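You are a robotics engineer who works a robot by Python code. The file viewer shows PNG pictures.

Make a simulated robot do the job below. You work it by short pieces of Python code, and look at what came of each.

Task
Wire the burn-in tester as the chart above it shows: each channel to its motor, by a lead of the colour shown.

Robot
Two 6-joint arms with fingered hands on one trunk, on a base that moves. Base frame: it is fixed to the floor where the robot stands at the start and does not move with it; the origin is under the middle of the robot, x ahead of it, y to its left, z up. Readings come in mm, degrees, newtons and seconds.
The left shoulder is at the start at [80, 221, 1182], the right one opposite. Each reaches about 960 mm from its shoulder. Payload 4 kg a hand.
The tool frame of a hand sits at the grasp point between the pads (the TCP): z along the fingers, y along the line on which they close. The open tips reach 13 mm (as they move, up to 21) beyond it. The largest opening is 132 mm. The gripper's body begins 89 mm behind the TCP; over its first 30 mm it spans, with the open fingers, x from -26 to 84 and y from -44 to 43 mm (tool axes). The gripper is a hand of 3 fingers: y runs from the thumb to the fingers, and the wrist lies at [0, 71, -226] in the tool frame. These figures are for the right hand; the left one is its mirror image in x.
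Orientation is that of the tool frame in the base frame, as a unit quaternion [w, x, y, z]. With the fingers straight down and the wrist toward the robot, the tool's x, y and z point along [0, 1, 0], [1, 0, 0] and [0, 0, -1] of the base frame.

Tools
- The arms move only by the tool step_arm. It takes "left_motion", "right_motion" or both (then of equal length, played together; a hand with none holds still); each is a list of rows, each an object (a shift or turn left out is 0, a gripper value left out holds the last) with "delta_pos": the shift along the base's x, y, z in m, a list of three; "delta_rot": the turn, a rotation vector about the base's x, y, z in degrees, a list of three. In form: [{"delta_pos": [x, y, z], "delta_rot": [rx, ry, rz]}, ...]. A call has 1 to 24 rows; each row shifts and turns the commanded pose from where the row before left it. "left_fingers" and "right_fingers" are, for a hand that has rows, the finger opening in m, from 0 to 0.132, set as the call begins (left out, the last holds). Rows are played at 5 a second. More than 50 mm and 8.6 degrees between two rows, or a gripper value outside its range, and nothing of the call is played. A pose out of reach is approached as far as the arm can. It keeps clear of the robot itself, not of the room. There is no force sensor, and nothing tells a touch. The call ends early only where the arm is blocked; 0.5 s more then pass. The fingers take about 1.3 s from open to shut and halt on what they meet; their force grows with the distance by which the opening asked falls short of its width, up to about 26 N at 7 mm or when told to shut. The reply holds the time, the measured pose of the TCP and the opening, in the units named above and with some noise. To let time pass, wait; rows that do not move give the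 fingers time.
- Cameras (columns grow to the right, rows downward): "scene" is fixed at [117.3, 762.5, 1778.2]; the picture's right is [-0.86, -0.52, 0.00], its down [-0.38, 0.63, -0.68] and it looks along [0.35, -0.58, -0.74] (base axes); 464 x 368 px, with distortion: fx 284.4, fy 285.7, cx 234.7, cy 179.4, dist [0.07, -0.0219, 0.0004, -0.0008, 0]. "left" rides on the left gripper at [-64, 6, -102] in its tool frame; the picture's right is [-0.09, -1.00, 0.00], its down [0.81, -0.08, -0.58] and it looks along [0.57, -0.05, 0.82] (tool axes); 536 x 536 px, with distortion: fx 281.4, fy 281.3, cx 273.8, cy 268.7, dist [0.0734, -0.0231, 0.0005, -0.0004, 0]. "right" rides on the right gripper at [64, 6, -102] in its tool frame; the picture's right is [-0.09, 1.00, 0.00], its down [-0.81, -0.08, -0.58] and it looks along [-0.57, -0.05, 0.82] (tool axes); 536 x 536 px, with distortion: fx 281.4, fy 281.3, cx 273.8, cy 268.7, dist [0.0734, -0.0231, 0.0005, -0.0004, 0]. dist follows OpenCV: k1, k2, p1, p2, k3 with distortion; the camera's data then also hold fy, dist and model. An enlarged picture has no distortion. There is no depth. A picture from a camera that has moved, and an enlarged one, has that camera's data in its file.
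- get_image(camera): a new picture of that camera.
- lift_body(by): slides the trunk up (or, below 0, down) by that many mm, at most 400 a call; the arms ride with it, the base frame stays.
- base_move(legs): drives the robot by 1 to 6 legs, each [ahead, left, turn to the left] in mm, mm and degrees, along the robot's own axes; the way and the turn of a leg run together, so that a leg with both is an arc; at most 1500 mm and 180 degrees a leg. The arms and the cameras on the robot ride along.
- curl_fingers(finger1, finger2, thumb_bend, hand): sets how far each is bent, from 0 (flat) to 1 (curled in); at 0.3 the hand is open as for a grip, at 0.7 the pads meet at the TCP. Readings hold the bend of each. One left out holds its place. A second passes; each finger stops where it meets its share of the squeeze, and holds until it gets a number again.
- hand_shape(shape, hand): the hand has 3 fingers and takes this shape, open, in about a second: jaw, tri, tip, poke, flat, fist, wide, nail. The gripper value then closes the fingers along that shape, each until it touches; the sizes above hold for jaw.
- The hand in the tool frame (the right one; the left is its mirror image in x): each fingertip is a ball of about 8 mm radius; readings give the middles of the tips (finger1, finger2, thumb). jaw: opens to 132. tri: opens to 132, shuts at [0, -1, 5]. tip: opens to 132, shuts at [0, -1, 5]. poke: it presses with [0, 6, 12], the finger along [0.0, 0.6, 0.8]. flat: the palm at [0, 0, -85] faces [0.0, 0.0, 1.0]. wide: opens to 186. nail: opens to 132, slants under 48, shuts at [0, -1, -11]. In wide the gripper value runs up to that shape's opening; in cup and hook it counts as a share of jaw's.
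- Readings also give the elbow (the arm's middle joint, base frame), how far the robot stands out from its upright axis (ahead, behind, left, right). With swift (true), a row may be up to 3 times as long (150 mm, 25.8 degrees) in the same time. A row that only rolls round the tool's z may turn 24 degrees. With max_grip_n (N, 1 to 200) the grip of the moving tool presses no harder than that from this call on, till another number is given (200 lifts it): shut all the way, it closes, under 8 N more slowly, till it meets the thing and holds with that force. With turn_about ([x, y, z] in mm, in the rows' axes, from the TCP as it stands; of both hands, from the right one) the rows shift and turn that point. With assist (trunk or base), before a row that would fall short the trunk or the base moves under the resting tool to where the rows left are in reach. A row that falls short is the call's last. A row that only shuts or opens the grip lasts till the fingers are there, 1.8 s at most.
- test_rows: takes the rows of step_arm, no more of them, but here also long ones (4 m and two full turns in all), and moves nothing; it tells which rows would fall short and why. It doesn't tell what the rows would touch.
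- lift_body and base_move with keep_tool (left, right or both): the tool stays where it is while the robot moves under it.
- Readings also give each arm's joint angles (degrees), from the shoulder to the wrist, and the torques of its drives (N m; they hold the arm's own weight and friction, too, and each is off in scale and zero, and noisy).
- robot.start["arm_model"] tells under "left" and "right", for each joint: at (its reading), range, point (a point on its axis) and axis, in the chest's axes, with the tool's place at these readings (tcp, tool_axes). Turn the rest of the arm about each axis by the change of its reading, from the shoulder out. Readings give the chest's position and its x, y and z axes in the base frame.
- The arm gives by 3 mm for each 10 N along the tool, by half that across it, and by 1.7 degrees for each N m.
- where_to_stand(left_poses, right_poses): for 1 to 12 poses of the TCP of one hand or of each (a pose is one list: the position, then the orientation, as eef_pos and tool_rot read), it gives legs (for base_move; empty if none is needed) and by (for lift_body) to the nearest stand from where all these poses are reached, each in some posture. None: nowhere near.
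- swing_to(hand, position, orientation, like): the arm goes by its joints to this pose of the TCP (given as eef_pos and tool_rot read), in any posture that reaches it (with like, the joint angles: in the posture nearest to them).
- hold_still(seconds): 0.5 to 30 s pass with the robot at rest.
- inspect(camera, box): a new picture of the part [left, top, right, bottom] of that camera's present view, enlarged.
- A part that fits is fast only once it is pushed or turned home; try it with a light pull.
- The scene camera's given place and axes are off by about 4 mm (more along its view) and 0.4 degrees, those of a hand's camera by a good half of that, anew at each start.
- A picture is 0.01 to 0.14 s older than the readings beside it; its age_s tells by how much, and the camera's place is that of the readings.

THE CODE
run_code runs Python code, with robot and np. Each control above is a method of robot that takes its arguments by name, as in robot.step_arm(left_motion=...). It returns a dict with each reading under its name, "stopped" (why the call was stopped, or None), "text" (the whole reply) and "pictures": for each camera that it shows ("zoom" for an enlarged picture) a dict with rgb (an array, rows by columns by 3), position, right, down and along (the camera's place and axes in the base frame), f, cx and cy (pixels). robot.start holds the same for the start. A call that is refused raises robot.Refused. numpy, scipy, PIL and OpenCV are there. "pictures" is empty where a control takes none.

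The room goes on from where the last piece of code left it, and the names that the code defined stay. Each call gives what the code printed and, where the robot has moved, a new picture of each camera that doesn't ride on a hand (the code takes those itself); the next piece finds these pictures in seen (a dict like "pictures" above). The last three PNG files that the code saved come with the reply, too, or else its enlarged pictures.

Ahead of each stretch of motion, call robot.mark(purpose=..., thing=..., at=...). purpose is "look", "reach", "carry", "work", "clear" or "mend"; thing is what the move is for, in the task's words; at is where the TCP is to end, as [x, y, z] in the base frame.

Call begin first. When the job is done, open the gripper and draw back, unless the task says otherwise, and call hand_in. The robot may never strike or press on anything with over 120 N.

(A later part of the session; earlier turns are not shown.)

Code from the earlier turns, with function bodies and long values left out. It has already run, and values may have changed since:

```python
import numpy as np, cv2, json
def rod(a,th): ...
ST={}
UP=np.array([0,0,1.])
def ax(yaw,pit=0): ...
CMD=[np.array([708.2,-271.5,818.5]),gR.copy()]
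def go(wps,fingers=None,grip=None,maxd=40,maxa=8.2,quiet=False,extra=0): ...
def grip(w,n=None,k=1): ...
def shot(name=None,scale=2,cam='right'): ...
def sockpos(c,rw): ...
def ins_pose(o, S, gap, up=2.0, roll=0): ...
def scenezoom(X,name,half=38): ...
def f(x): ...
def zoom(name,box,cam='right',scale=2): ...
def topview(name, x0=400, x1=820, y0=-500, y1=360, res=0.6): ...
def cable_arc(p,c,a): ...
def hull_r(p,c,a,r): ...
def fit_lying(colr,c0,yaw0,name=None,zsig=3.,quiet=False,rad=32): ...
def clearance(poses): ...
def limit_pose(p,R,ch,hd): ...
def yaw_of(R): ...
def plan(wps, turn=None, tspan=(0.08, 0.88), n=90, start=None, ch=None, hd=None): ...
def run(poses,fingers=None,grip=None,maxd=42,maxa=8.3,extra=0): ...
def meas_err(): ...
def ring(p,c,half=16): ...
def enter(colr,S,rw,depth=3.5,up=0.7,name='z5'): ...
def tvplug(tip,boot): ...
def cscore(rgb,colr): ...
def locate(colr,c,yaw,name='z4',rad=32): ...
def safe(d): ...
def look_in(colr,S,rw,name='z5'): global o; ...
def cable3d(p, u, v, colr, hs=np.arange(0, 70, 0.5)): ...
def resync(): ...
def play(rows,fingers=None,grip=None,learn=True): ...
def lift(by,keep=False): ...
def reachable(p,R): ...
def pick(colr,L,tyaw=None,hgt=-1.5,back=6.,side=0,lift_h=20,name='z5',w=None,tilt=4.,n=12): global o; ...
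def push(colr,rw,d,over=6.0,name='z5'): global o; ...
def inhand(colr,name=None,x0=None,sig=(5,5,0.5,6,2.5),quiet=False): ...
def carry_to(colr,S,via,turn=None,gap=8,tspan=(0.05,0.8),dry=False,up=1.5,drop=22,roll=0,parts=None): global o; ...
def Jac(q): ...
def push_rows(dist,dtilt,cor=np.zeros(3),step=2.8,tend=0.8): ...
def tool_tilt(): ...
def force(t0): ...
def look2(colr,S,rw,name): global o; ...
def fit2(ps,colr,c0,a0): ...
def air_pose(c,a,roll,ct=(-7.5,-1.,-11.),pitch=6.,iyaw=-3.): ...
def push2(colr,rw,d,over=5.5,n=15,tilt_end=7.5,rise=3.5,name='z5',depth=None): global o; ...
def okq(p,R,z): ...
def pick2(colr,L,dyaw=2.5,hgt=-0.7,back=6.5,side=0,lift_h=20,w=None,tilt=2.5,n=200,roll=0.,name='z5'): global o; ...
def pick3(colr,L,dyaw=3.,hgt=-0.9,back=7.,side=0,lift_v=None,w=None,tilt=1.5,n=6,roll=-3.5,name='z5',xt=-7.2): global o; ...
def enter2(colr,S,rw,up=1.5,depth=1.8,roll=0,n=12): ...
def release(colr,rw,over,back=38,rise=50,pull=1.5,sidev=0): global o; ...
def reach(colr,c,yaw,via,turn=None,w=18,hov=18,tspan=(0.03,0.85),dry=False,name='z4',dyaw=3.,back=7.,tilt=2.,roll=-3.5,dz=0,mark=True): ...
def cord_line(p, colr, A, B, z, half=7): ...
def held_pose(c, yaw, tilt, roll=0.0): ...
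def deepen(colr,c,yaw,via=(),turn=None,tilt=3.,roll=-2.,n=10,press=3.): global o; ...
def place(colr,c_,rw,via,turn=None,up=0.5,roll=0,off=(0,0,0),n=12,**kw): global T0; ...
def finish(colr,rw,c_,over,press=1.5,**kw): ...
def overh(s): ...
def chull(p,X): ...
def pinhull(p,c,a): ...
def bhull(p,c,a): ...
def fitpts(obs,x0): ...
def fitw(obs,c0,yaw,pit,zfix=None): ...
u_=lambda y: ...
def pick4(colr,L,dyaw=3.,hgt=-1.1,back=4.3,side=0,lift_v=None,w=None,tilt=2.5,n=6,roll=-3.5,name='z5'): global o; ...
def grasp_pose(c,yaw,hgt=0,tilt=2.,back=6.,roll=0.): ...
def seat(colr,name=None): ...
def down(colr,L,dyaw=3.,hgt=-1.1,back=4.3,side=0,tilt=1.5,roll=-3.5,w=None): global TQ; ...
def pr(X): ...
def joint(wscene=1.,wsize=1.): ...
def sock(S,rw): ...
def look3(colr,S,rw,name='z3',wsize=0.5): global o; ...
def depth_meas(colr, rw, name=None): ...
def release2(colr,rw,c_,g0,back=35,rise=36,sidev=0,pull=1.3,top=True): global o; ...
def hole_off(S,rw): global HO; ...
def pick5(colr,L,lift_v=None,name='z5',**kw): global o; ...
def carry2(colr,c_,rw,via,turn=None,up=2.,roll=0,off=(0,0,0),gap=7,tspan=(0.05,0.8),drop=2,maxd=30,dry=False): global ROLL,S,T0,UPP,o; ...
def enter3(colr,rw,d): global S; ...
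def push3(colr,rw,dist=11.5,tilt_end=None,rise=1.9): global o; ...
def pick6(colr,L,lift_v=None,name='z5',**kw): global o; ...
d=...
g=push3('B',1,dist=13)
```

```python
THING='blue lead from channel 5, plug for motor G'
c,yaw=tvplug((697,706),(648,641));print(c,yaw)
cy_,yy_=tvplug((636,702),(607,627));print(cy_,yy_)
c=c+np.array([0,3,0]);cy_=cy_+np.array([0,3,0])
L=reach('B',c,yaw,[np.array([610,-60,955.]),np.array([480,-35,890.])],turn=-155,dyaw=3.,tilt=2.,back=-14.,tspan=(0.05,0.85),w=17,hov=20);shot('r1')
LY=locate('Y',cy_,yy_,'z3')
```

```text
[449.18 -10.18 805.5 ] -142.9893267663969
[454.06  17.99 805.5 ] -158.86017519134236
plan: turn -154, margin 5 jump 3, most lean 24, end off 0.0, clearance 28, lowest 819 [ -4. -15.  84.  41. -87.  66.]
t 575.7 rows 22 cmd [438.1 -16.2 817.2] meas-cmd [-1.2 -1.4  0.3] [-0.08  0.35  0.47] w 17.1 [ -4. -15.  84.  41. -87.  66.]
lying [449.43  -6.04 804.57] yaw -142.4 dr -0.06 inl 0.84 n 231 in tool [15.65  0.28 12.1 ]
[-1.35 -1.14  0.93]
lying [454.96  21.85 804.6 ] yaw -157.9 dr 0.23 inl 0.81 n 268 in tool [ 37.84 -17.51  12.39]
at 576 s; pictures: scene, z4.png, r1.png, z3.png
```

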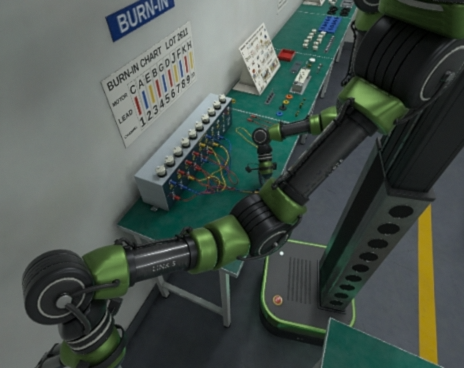

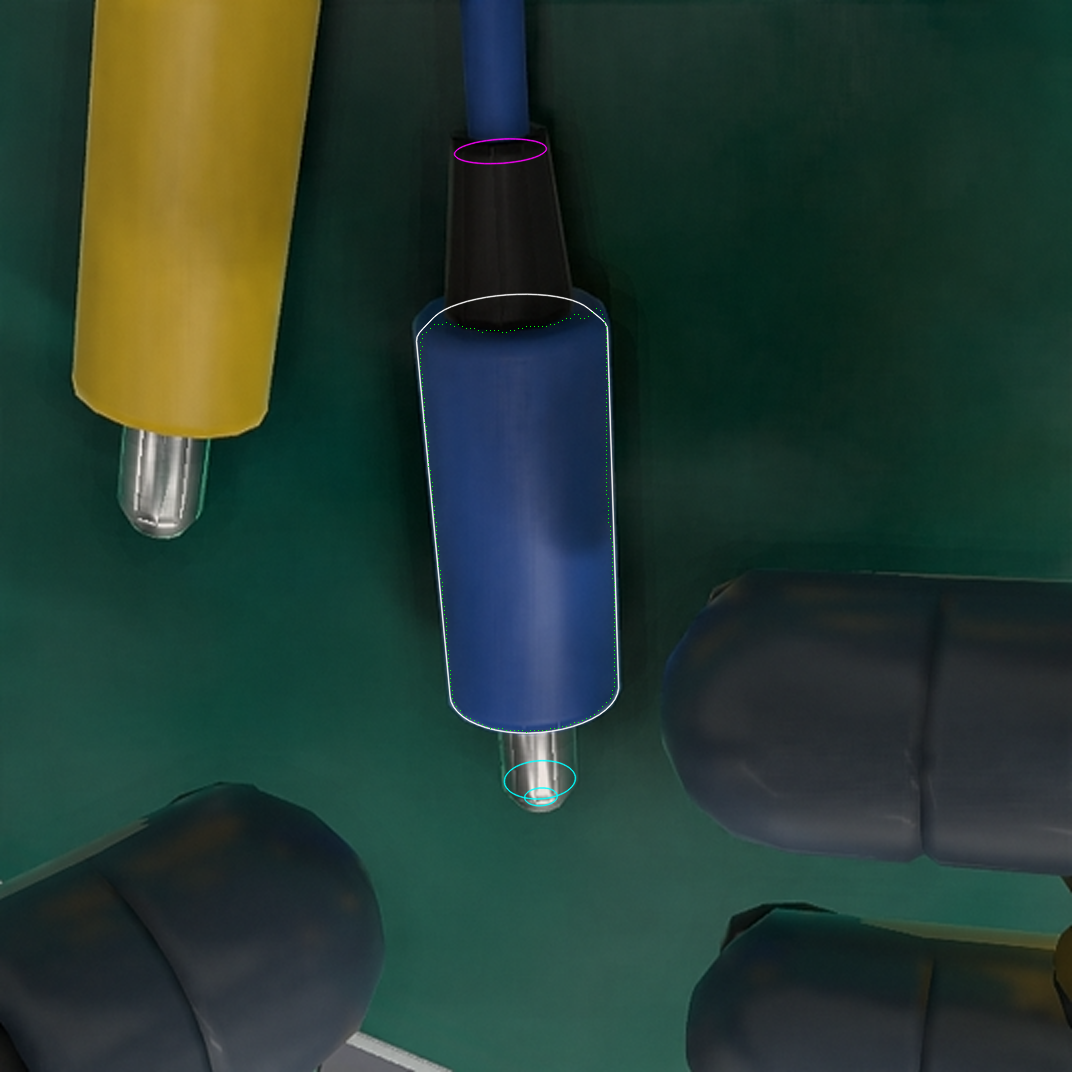

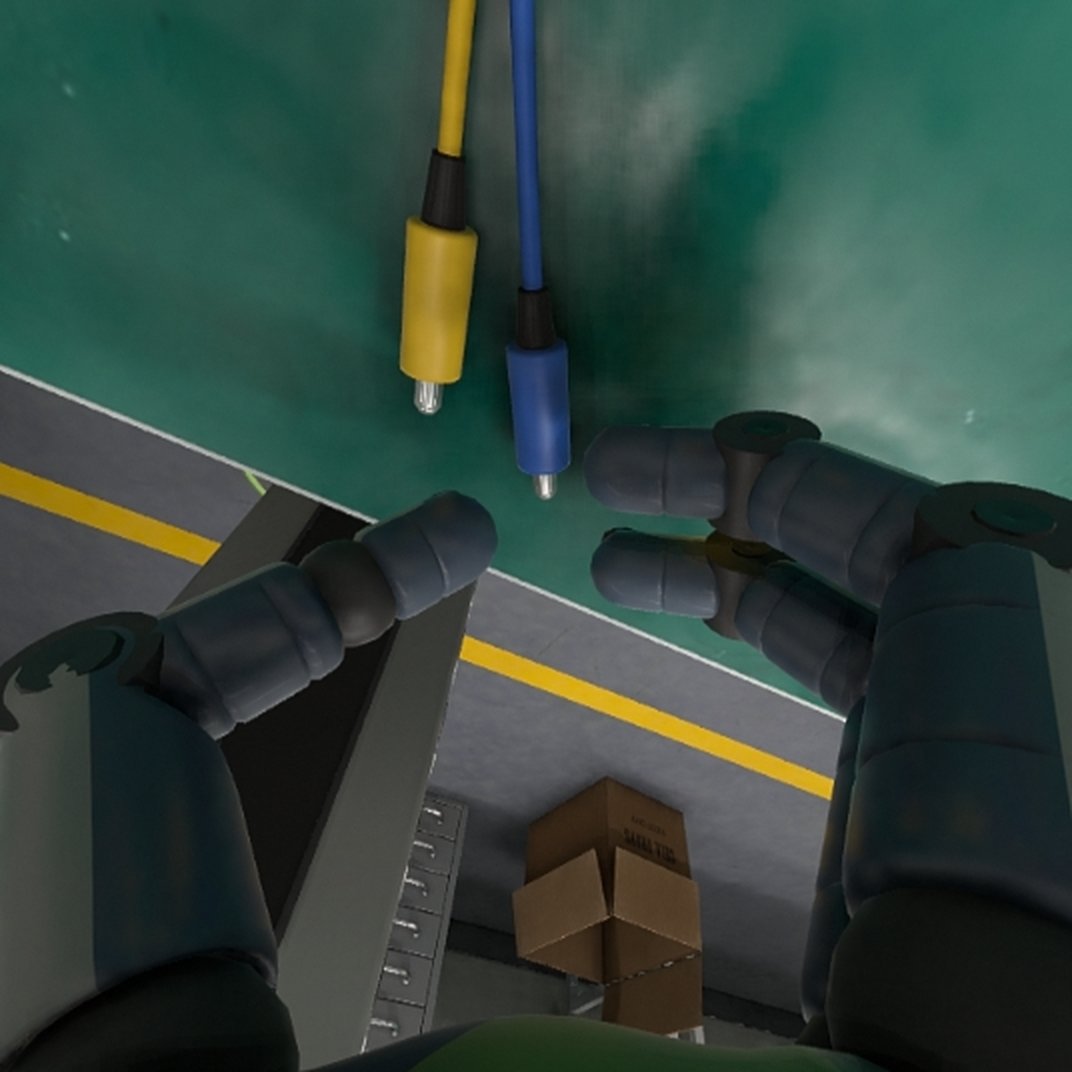

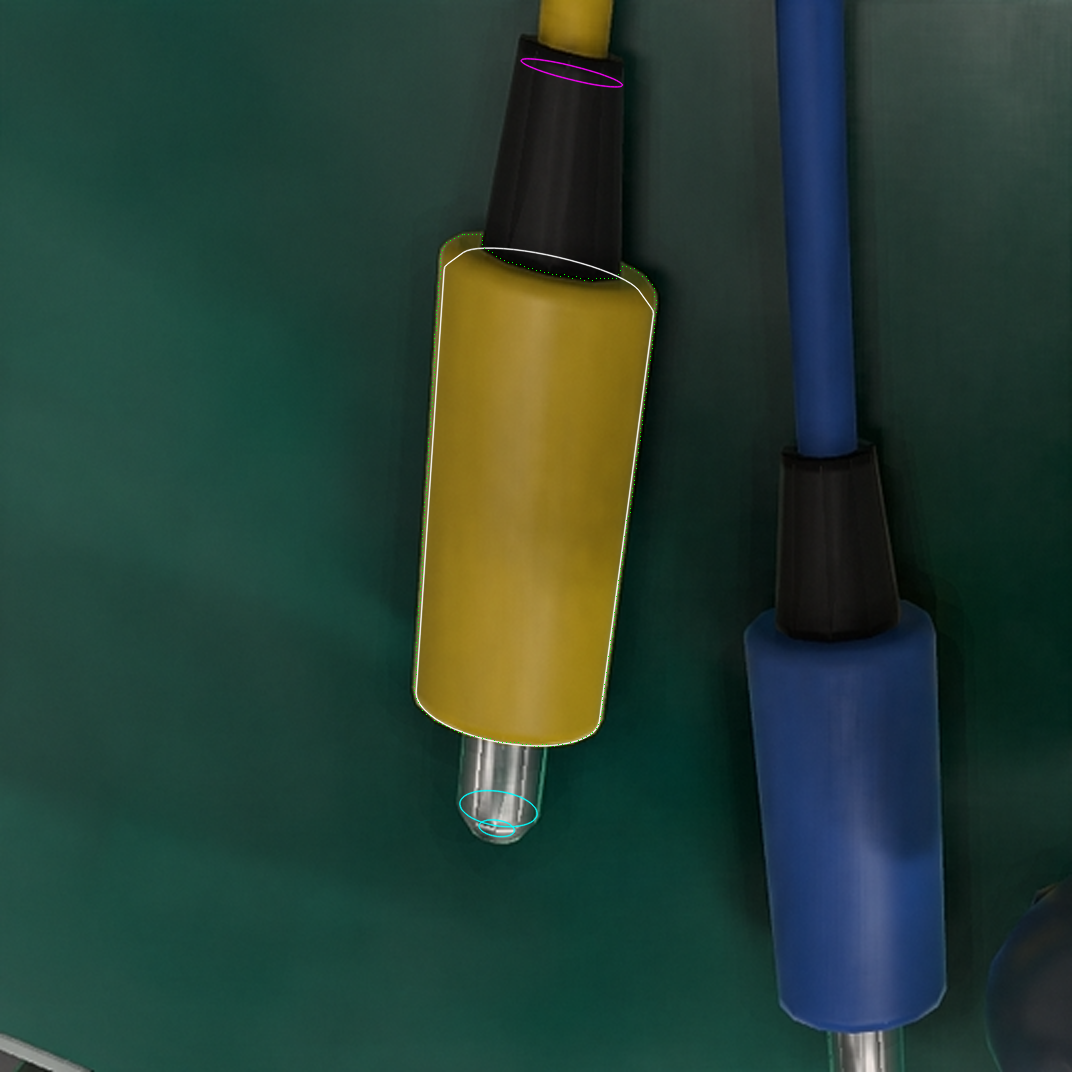

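```python
cB=L['c'].copy();cB[2]=805.5;yB=L['yaw']
gp,gR=grasp_pose(cB,yB+3,2.2,2,3.8,roll=-3.5);aT=ax(yB)
robot.mark(purpose='reach',thing=THING,at=gp.tolist())
go([(gp+aT*16+UP*6,gR),(gp+aT*14,gR),(gp-aT*1.0,gR)],maxd=5,quiet=True)
e=meas_err();print(e);L=fit_lying('B',cB-UP*e[2],yB,'z3',zsig=0.25);shot('r1')
```

```text
[-1.18 -0.93 -0.97]
lying [450.69  -3.68 806.52] yaw -141.3 dr -0.00 inl 0.74 n 199 in tool [-2.26 -1.25 -6.98]
at 578 s; pictures: scene, z3.png, r1.png
```

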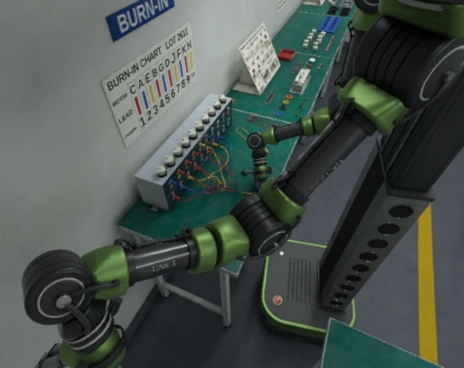

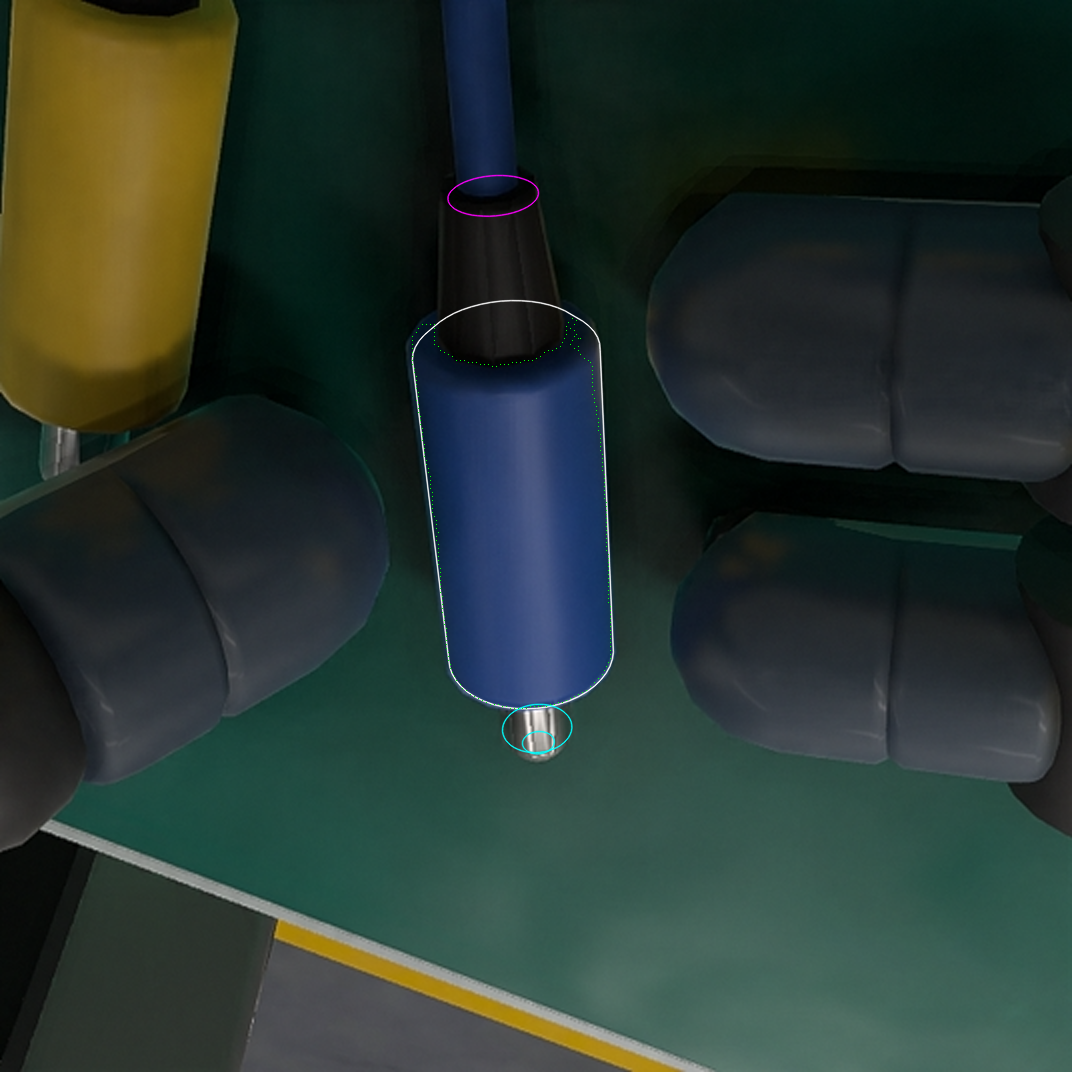

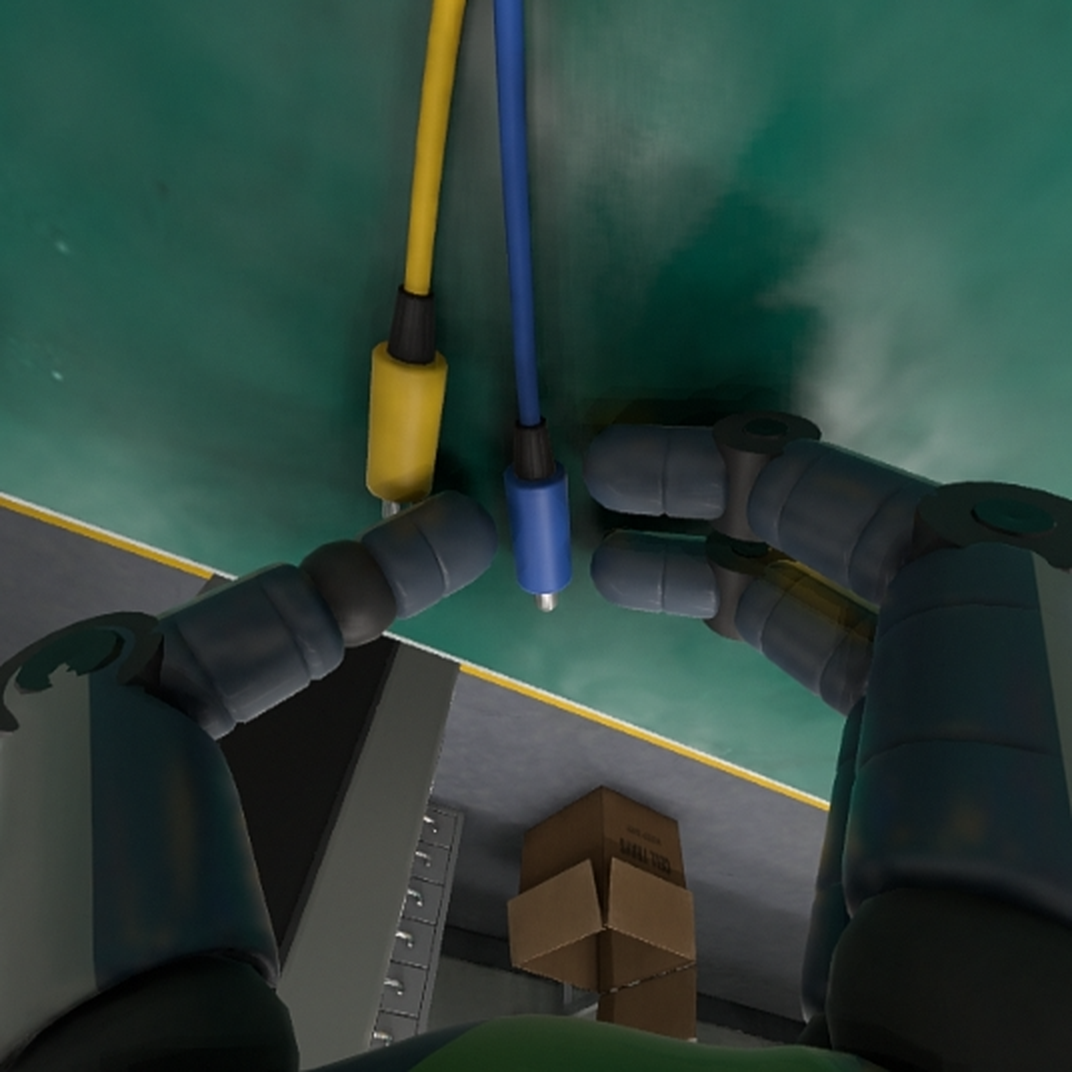

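```python
cB=L['c'].copy();cB[2]=805.5
gp,gR=grasp_pose(cB,L['yaw']+2.5,-1.0,2,3.7,roll=-3.5);TQ=list(ST['right_joint torques'])
go([(gp+UP*2.5,gR),(gp,gR)],maxd=4,quiet=True);e=meas_err();print('down z %.1f'%(CMD[0][2]+e[2]),e);force(TQ)
grip(0,200);s=seat('B','z3');print(meas_err())
if s[1]-s[0]>88 and s[3]<528:
    robot.mark(purpose='carry',thing=THING,at=(CMD[0]+UP*14).tolist())
    go([(CMD[0]+UP*5,CMD[1]),(CMD[0]+UP*14,CMD[1])],maxd=6,quiet=True);s=seat('B')
o=inhand('B','z5',x0=[-3.5,-1,-9,-6,0]);shot('r1')
```

```text
down z 798.1 [-1.88 -0.84  1.86]
force fwd 0.6 along -5.9 up -6.3, moment about left 0.34
t 579.3 w 7.6 [[12.1, 11.2, -12.1], [-11.9, 10.1, -10.7], [0.0, -9.8, -14.7]] meas-cmd [-1.42 -0.22  1.1 ]
seat: thumb 516.8 finger 617.7 gap 100.9 | front 924.7 junction 518.1 length 406.6 w 7.6
[-1.74 -0.14  0.86]
seat: thumb 518.6 finger 612.7 gap 94.1 | front 923.4 junction 514.9 length 408.5 w 7.1
in hand [-4.54 -0.53 -8.92 -6.15  0.  ] tip [-26.41  -2.89  -8.91] inl 0.72 n 116
at 580 s; pictures: scene, z3.png, z5.png, r1.png
```

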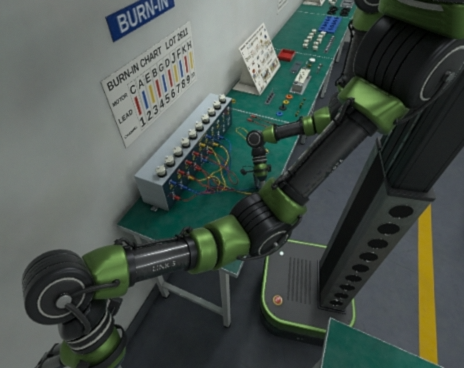

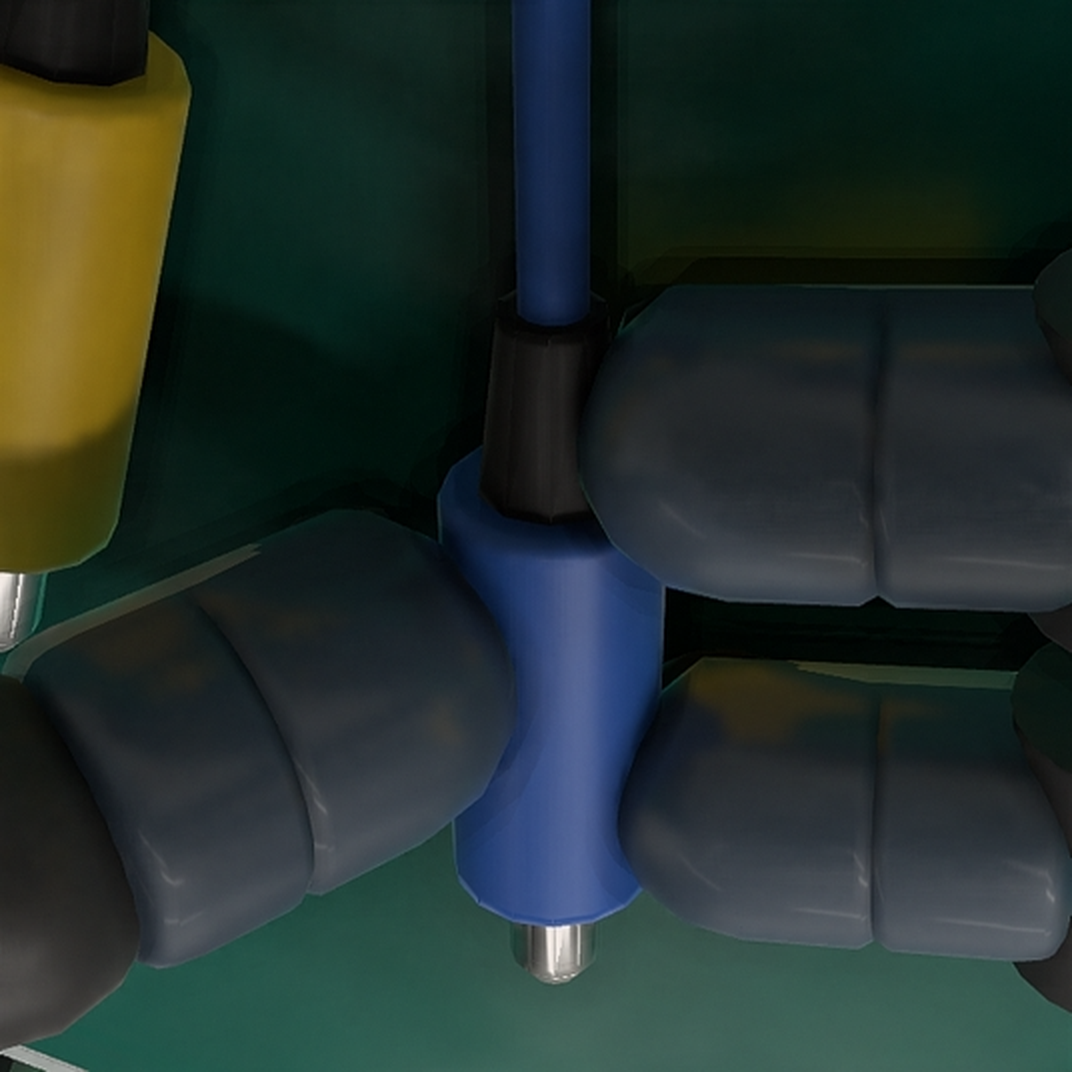

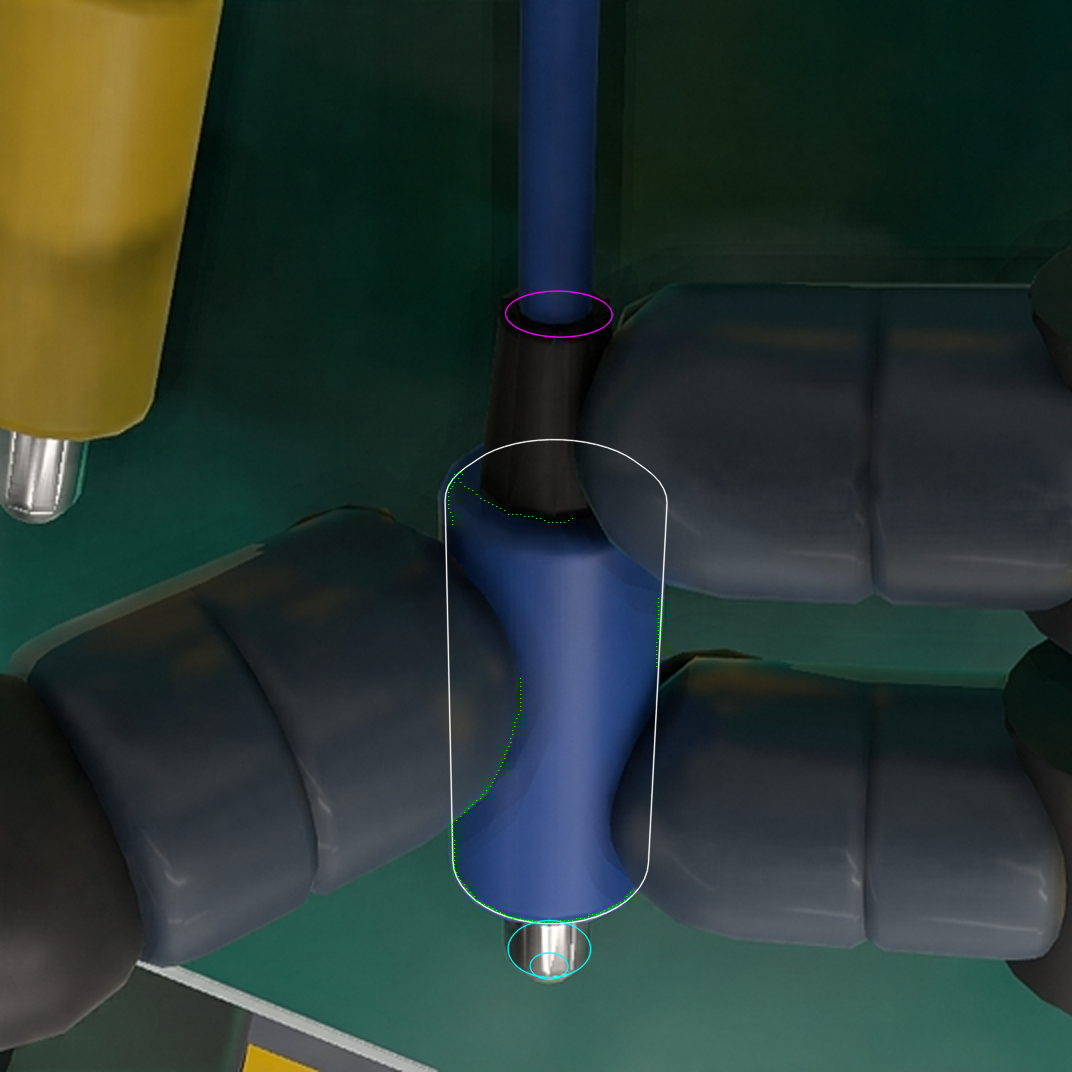

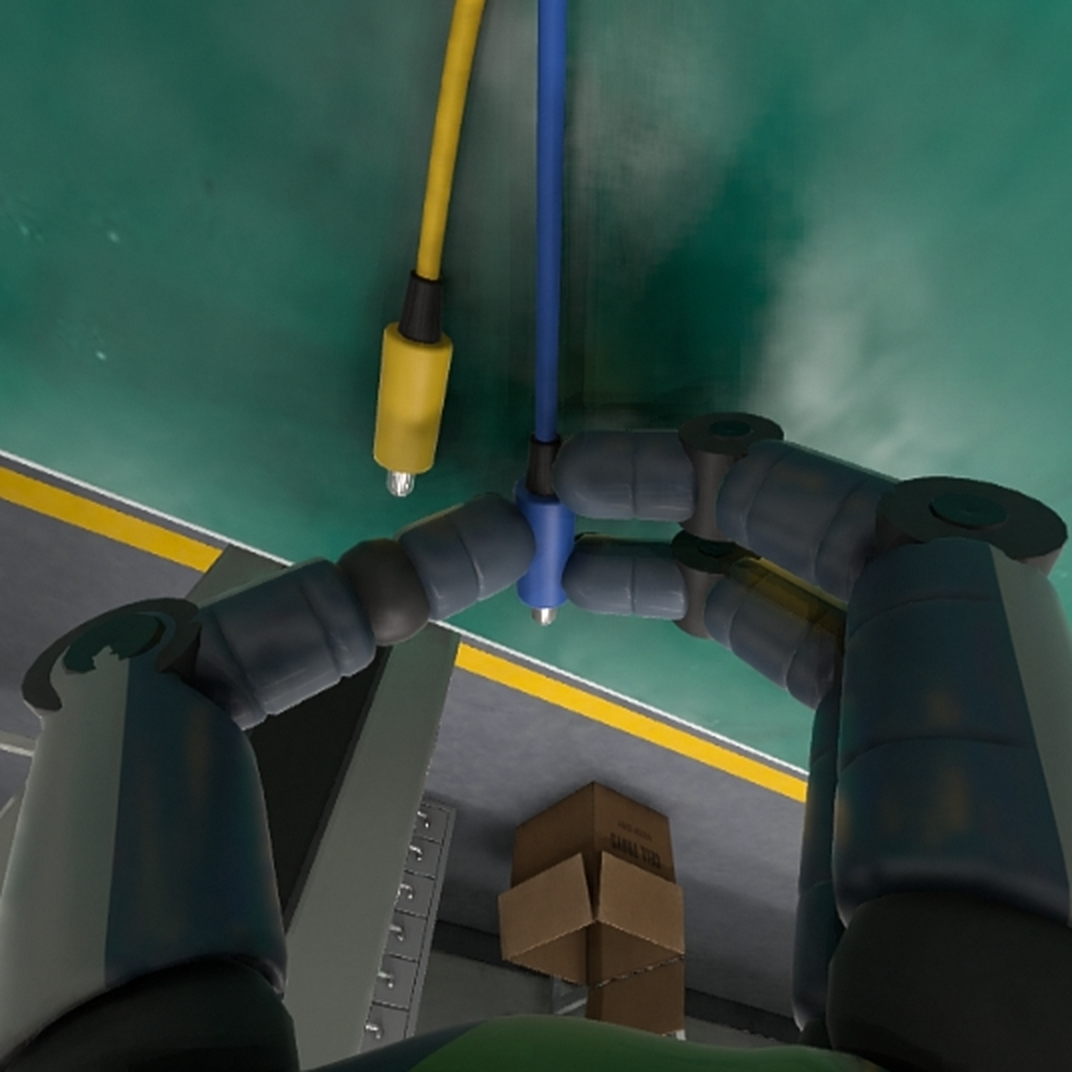

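```python
pp,pR=ins_pose(o,sockpos(7,1),7,up=2.,roll=-1)
robot.mark(purpose='carry',thing=THING,at=pp.tolist())
Rmid=rod(UP,np.radians(-40))@pR
ps=plan([np.array([468,-55,845.]),np.array([530,-112,882.]),(np.array([615,-135,915.]),Rmid)],turn=113,tspan=(0.05,1.0))
run(ps,maxd=26)
seat('B');o2=inhand('B',None,x0=o['x']);topview('top',res=0.55);shot('r1')
```

```text
plan: turn 112, margin 5 jump 2, most lean 13, end off 3.9, clearance 114, lowest 812 [   3.   -1.   89.  -33. -110.  -53.]
t 584.1 rows 16 cmd [ 615. -135.  915.] meas-cmd [-1.3 -2.   0.2] [-0.47 -0.22  0.52] w 6.0 [   3.   -2.   90.  -33. -110.  -53.]
seat: thumb 513.2 finger 597.5 gap 84.3 | front 910.5 junction 513.8 length 396.7 w 6.0
in hand [-3.86 -0.83 -8.88 -6.23  2.18] tip [-25.71  -3.22  -8.04] inl 0.79 n 125
at 584 s; pictures: scene, top.png, r1.png
```

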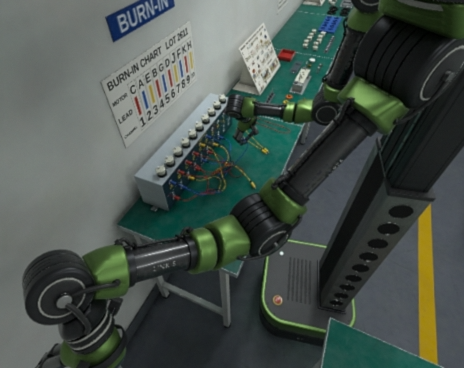

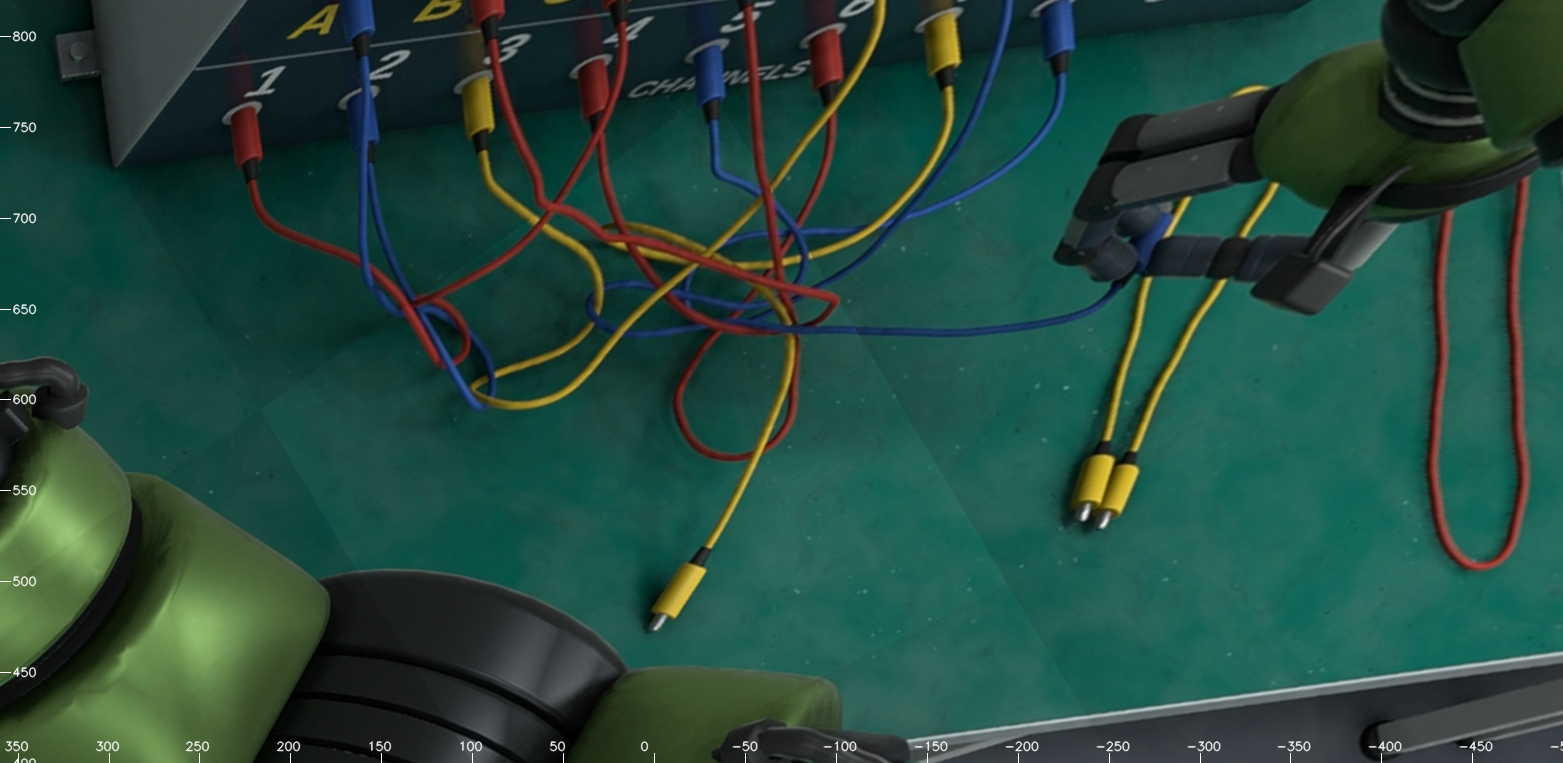

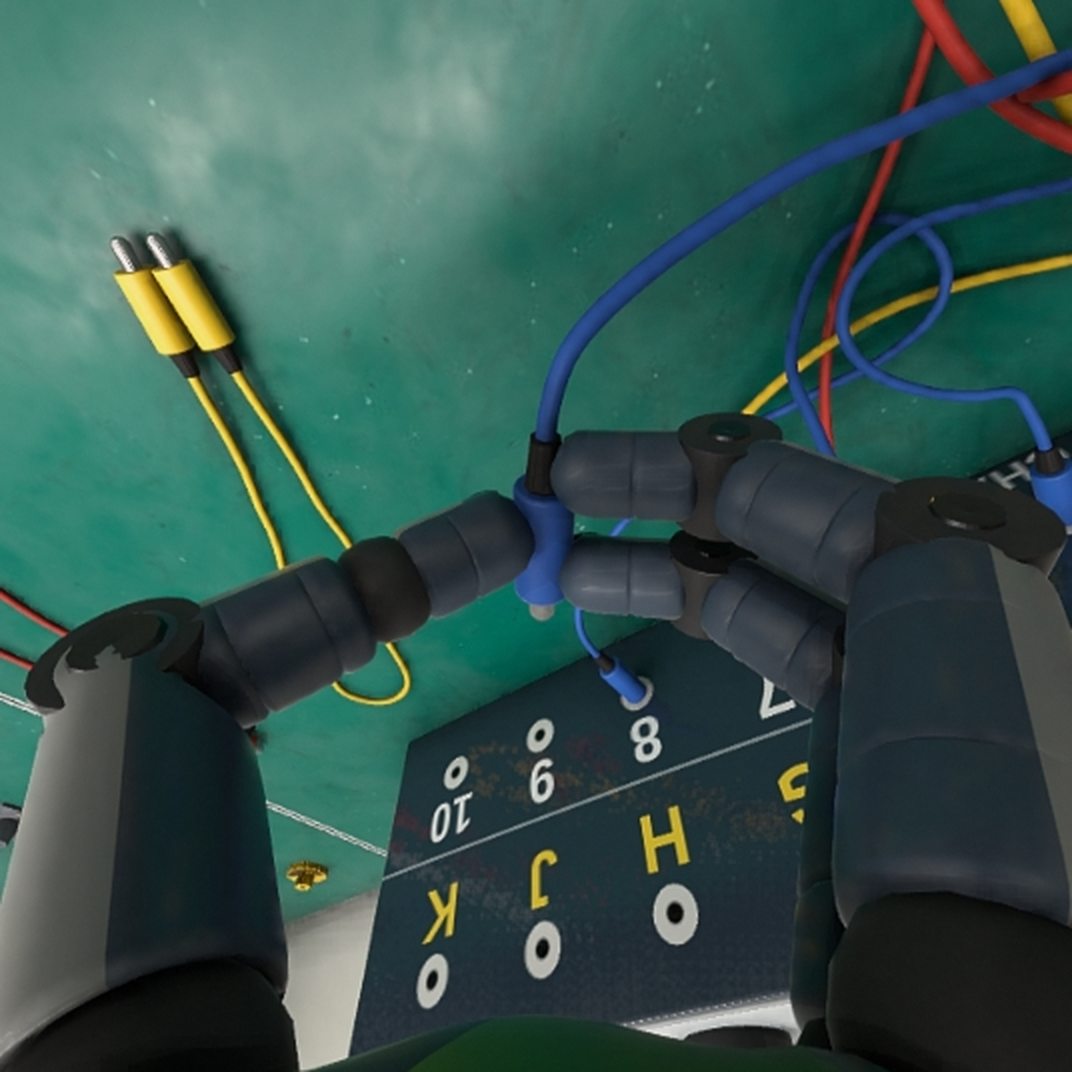

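```python
scenezoom(np.array([610,0,850.]),'z1',half=26);zoom('z2',[380,0,536,156]);print(meas_err())
```

```text
[-0.85 -2.68 -0.17]
at 584 s; pictures: z1.png, z2.png
```

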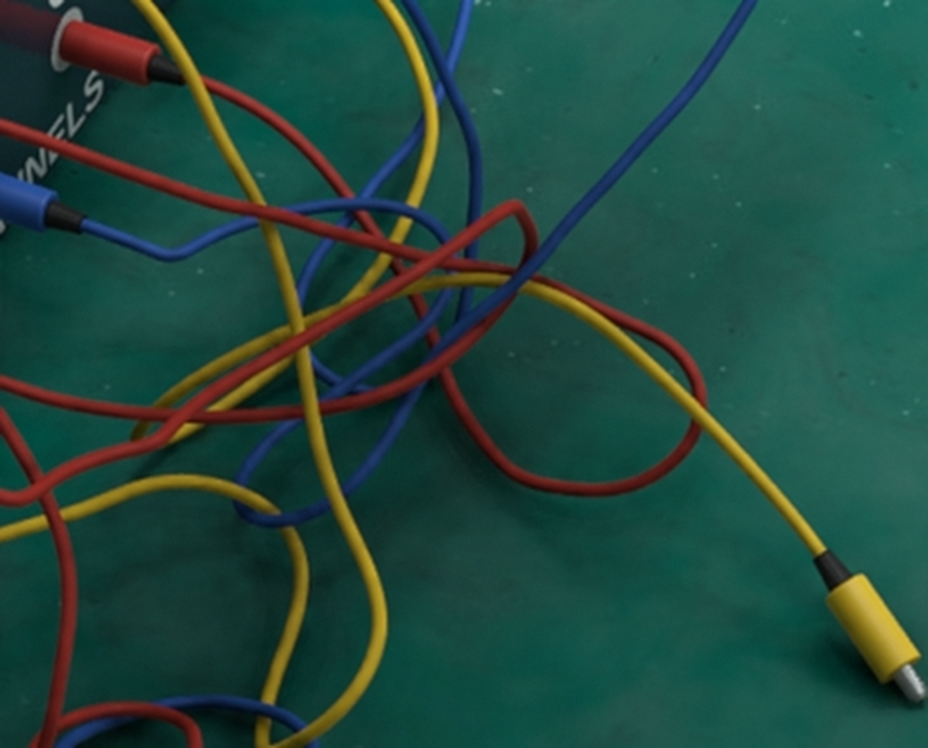

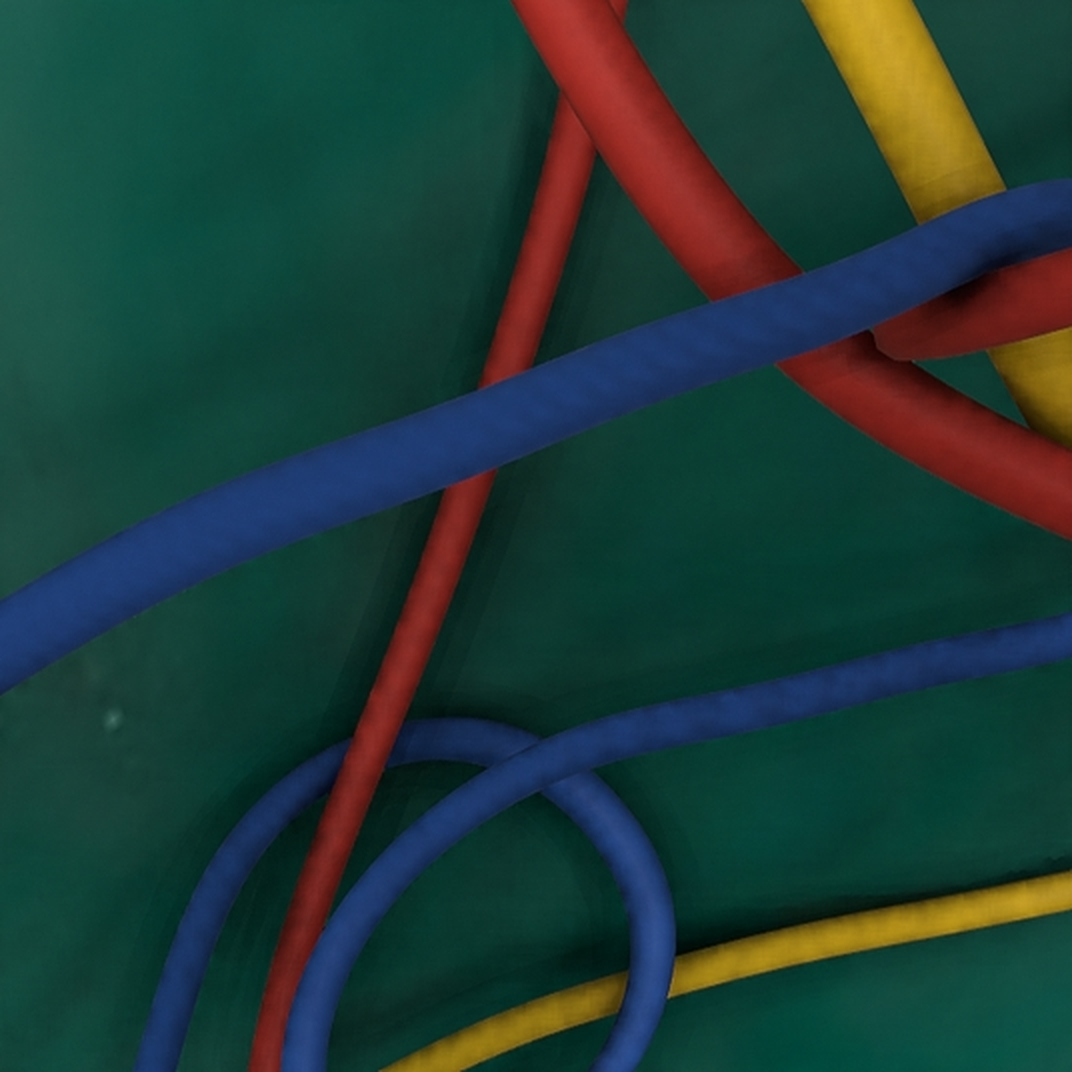

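```python
o=o2
d=carry2('B',7,1,[],turn=40,up=2.,roll=-1,off=(1.0,-0.3,0),drop=2,tspan=(0.0,0.8));shot('r1')
```

```text
plan: turn 38, margin 5 jump 1, most lean 4, end off 0.0, clearance 11, lowest 917 [  5.  12.  75. -42. -86. -84.]
t 586.5 rows 9 [ 751.34 -124.54  926.49] err [-0.54 -1.4   0.08] [  5.  12.  74. -42. -84. -84.]
seat: thumb 514.5 finger 597.7 gap 83.2 | front 909.7 junction 514.6 length 395.1 w 6.0
hole offset [-0.25 -0.52] r 3.35 ring 9.21 True
hand [-3.64 -0.8  -9.1  -5.96  3.  ] | socket by size fwd 1.34 n 544 | tip rel socket: fwd -8.57 along 0.82 up 1.33 axis yaw/pitch 7.9 1.2
at 587 s; pictures: scene, z2.png, r1.png
```

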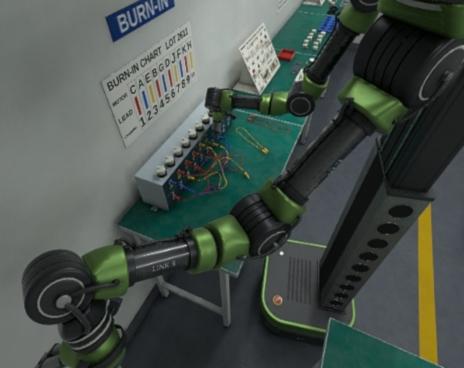

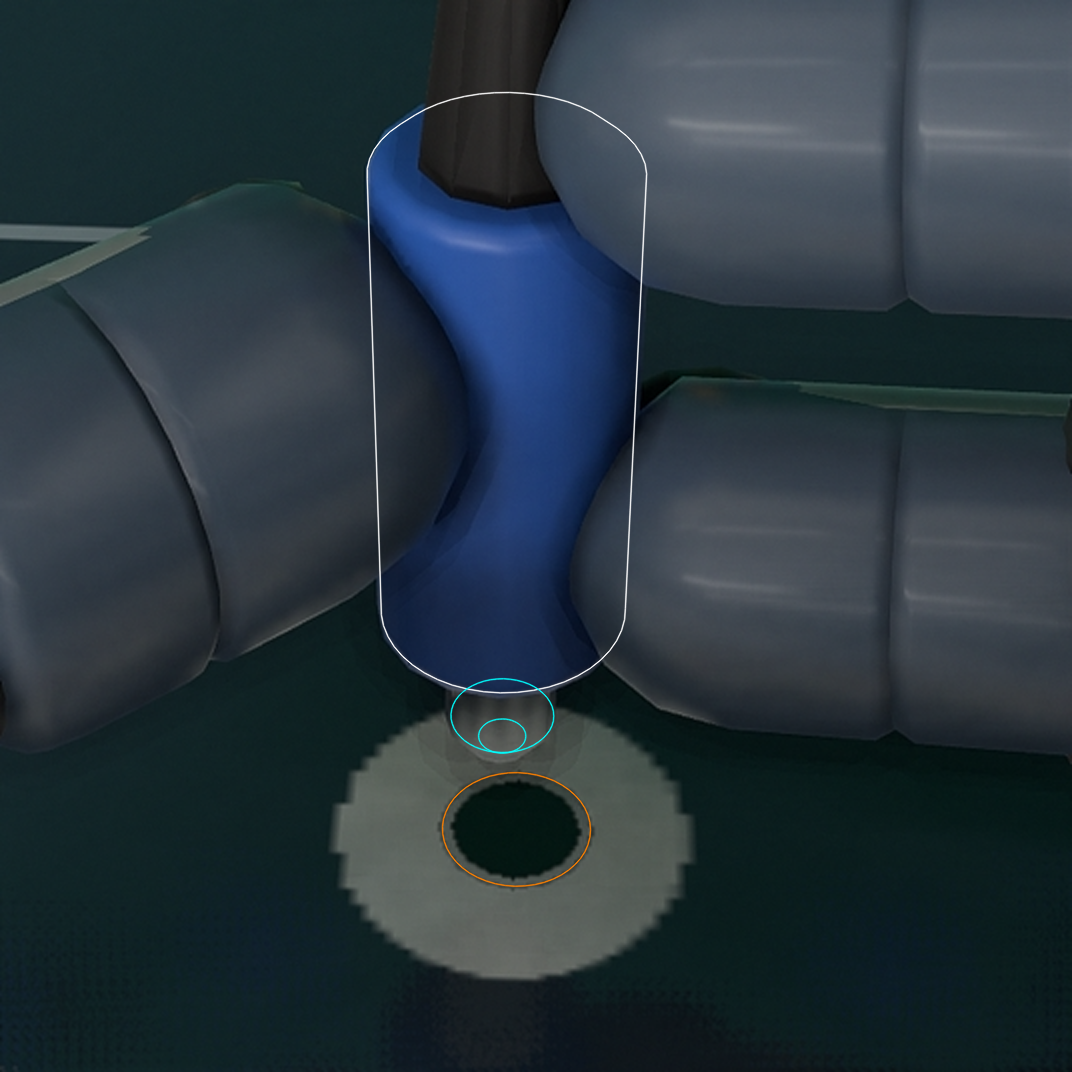

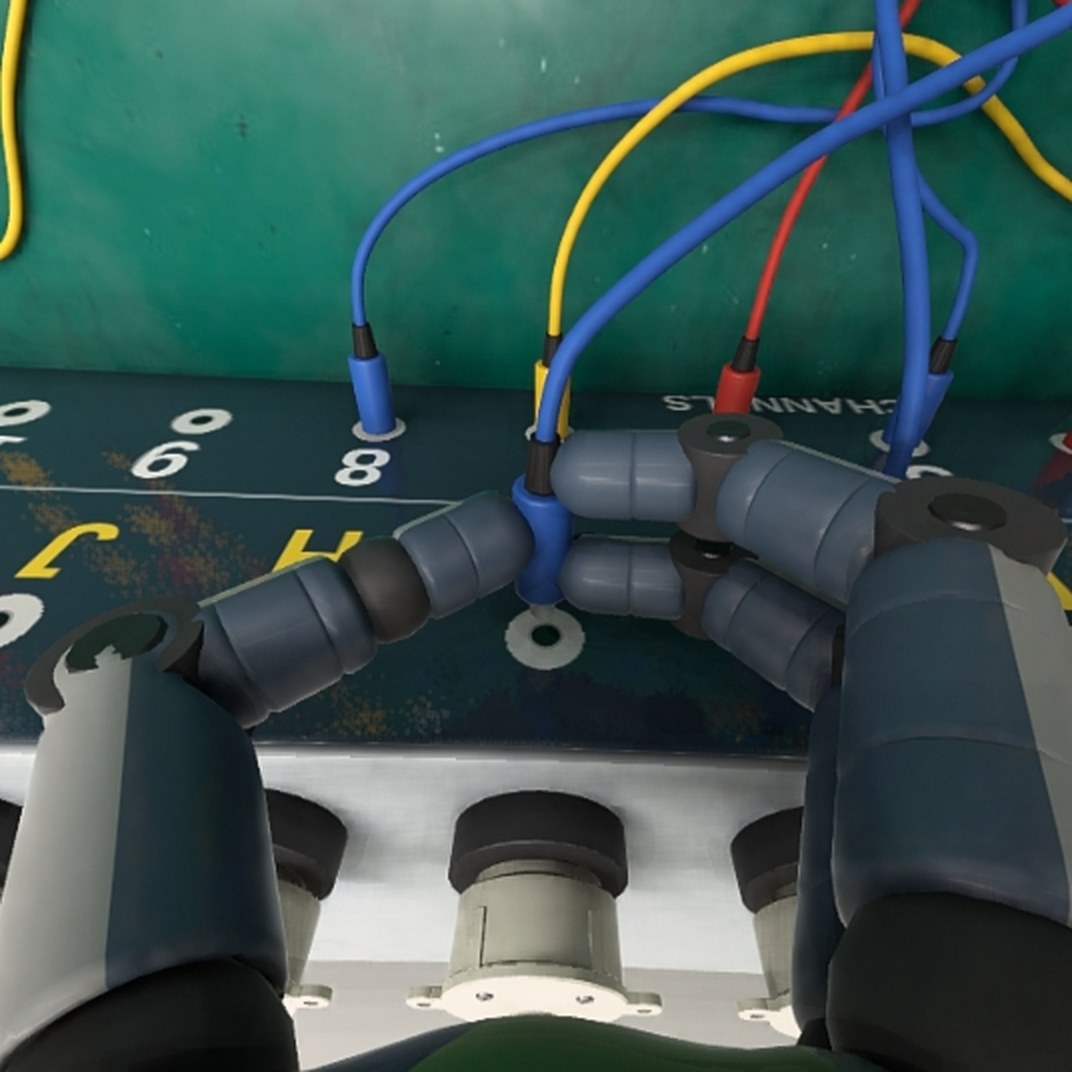

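```python
s=enter3('B',1,d)
```

```text
hand [-3.7  -0.86 -9.07 -5.91  3.33] | socket by size fwd 0.25 n 405 | tip rel socket: fwd -2.04 along -0.03 up 0.04 axis yaw/pitch 7.6 1.7
seat: thumb 511.8 finger 596.1 gap 84.3 | front 911.8 junction 514.1 length 397.7 w 6.1
force fwd 5.4 along 2.1 up -0.4, moment about left 0.63
at 589 s; pictures: scene, z3.png, z4.png
```

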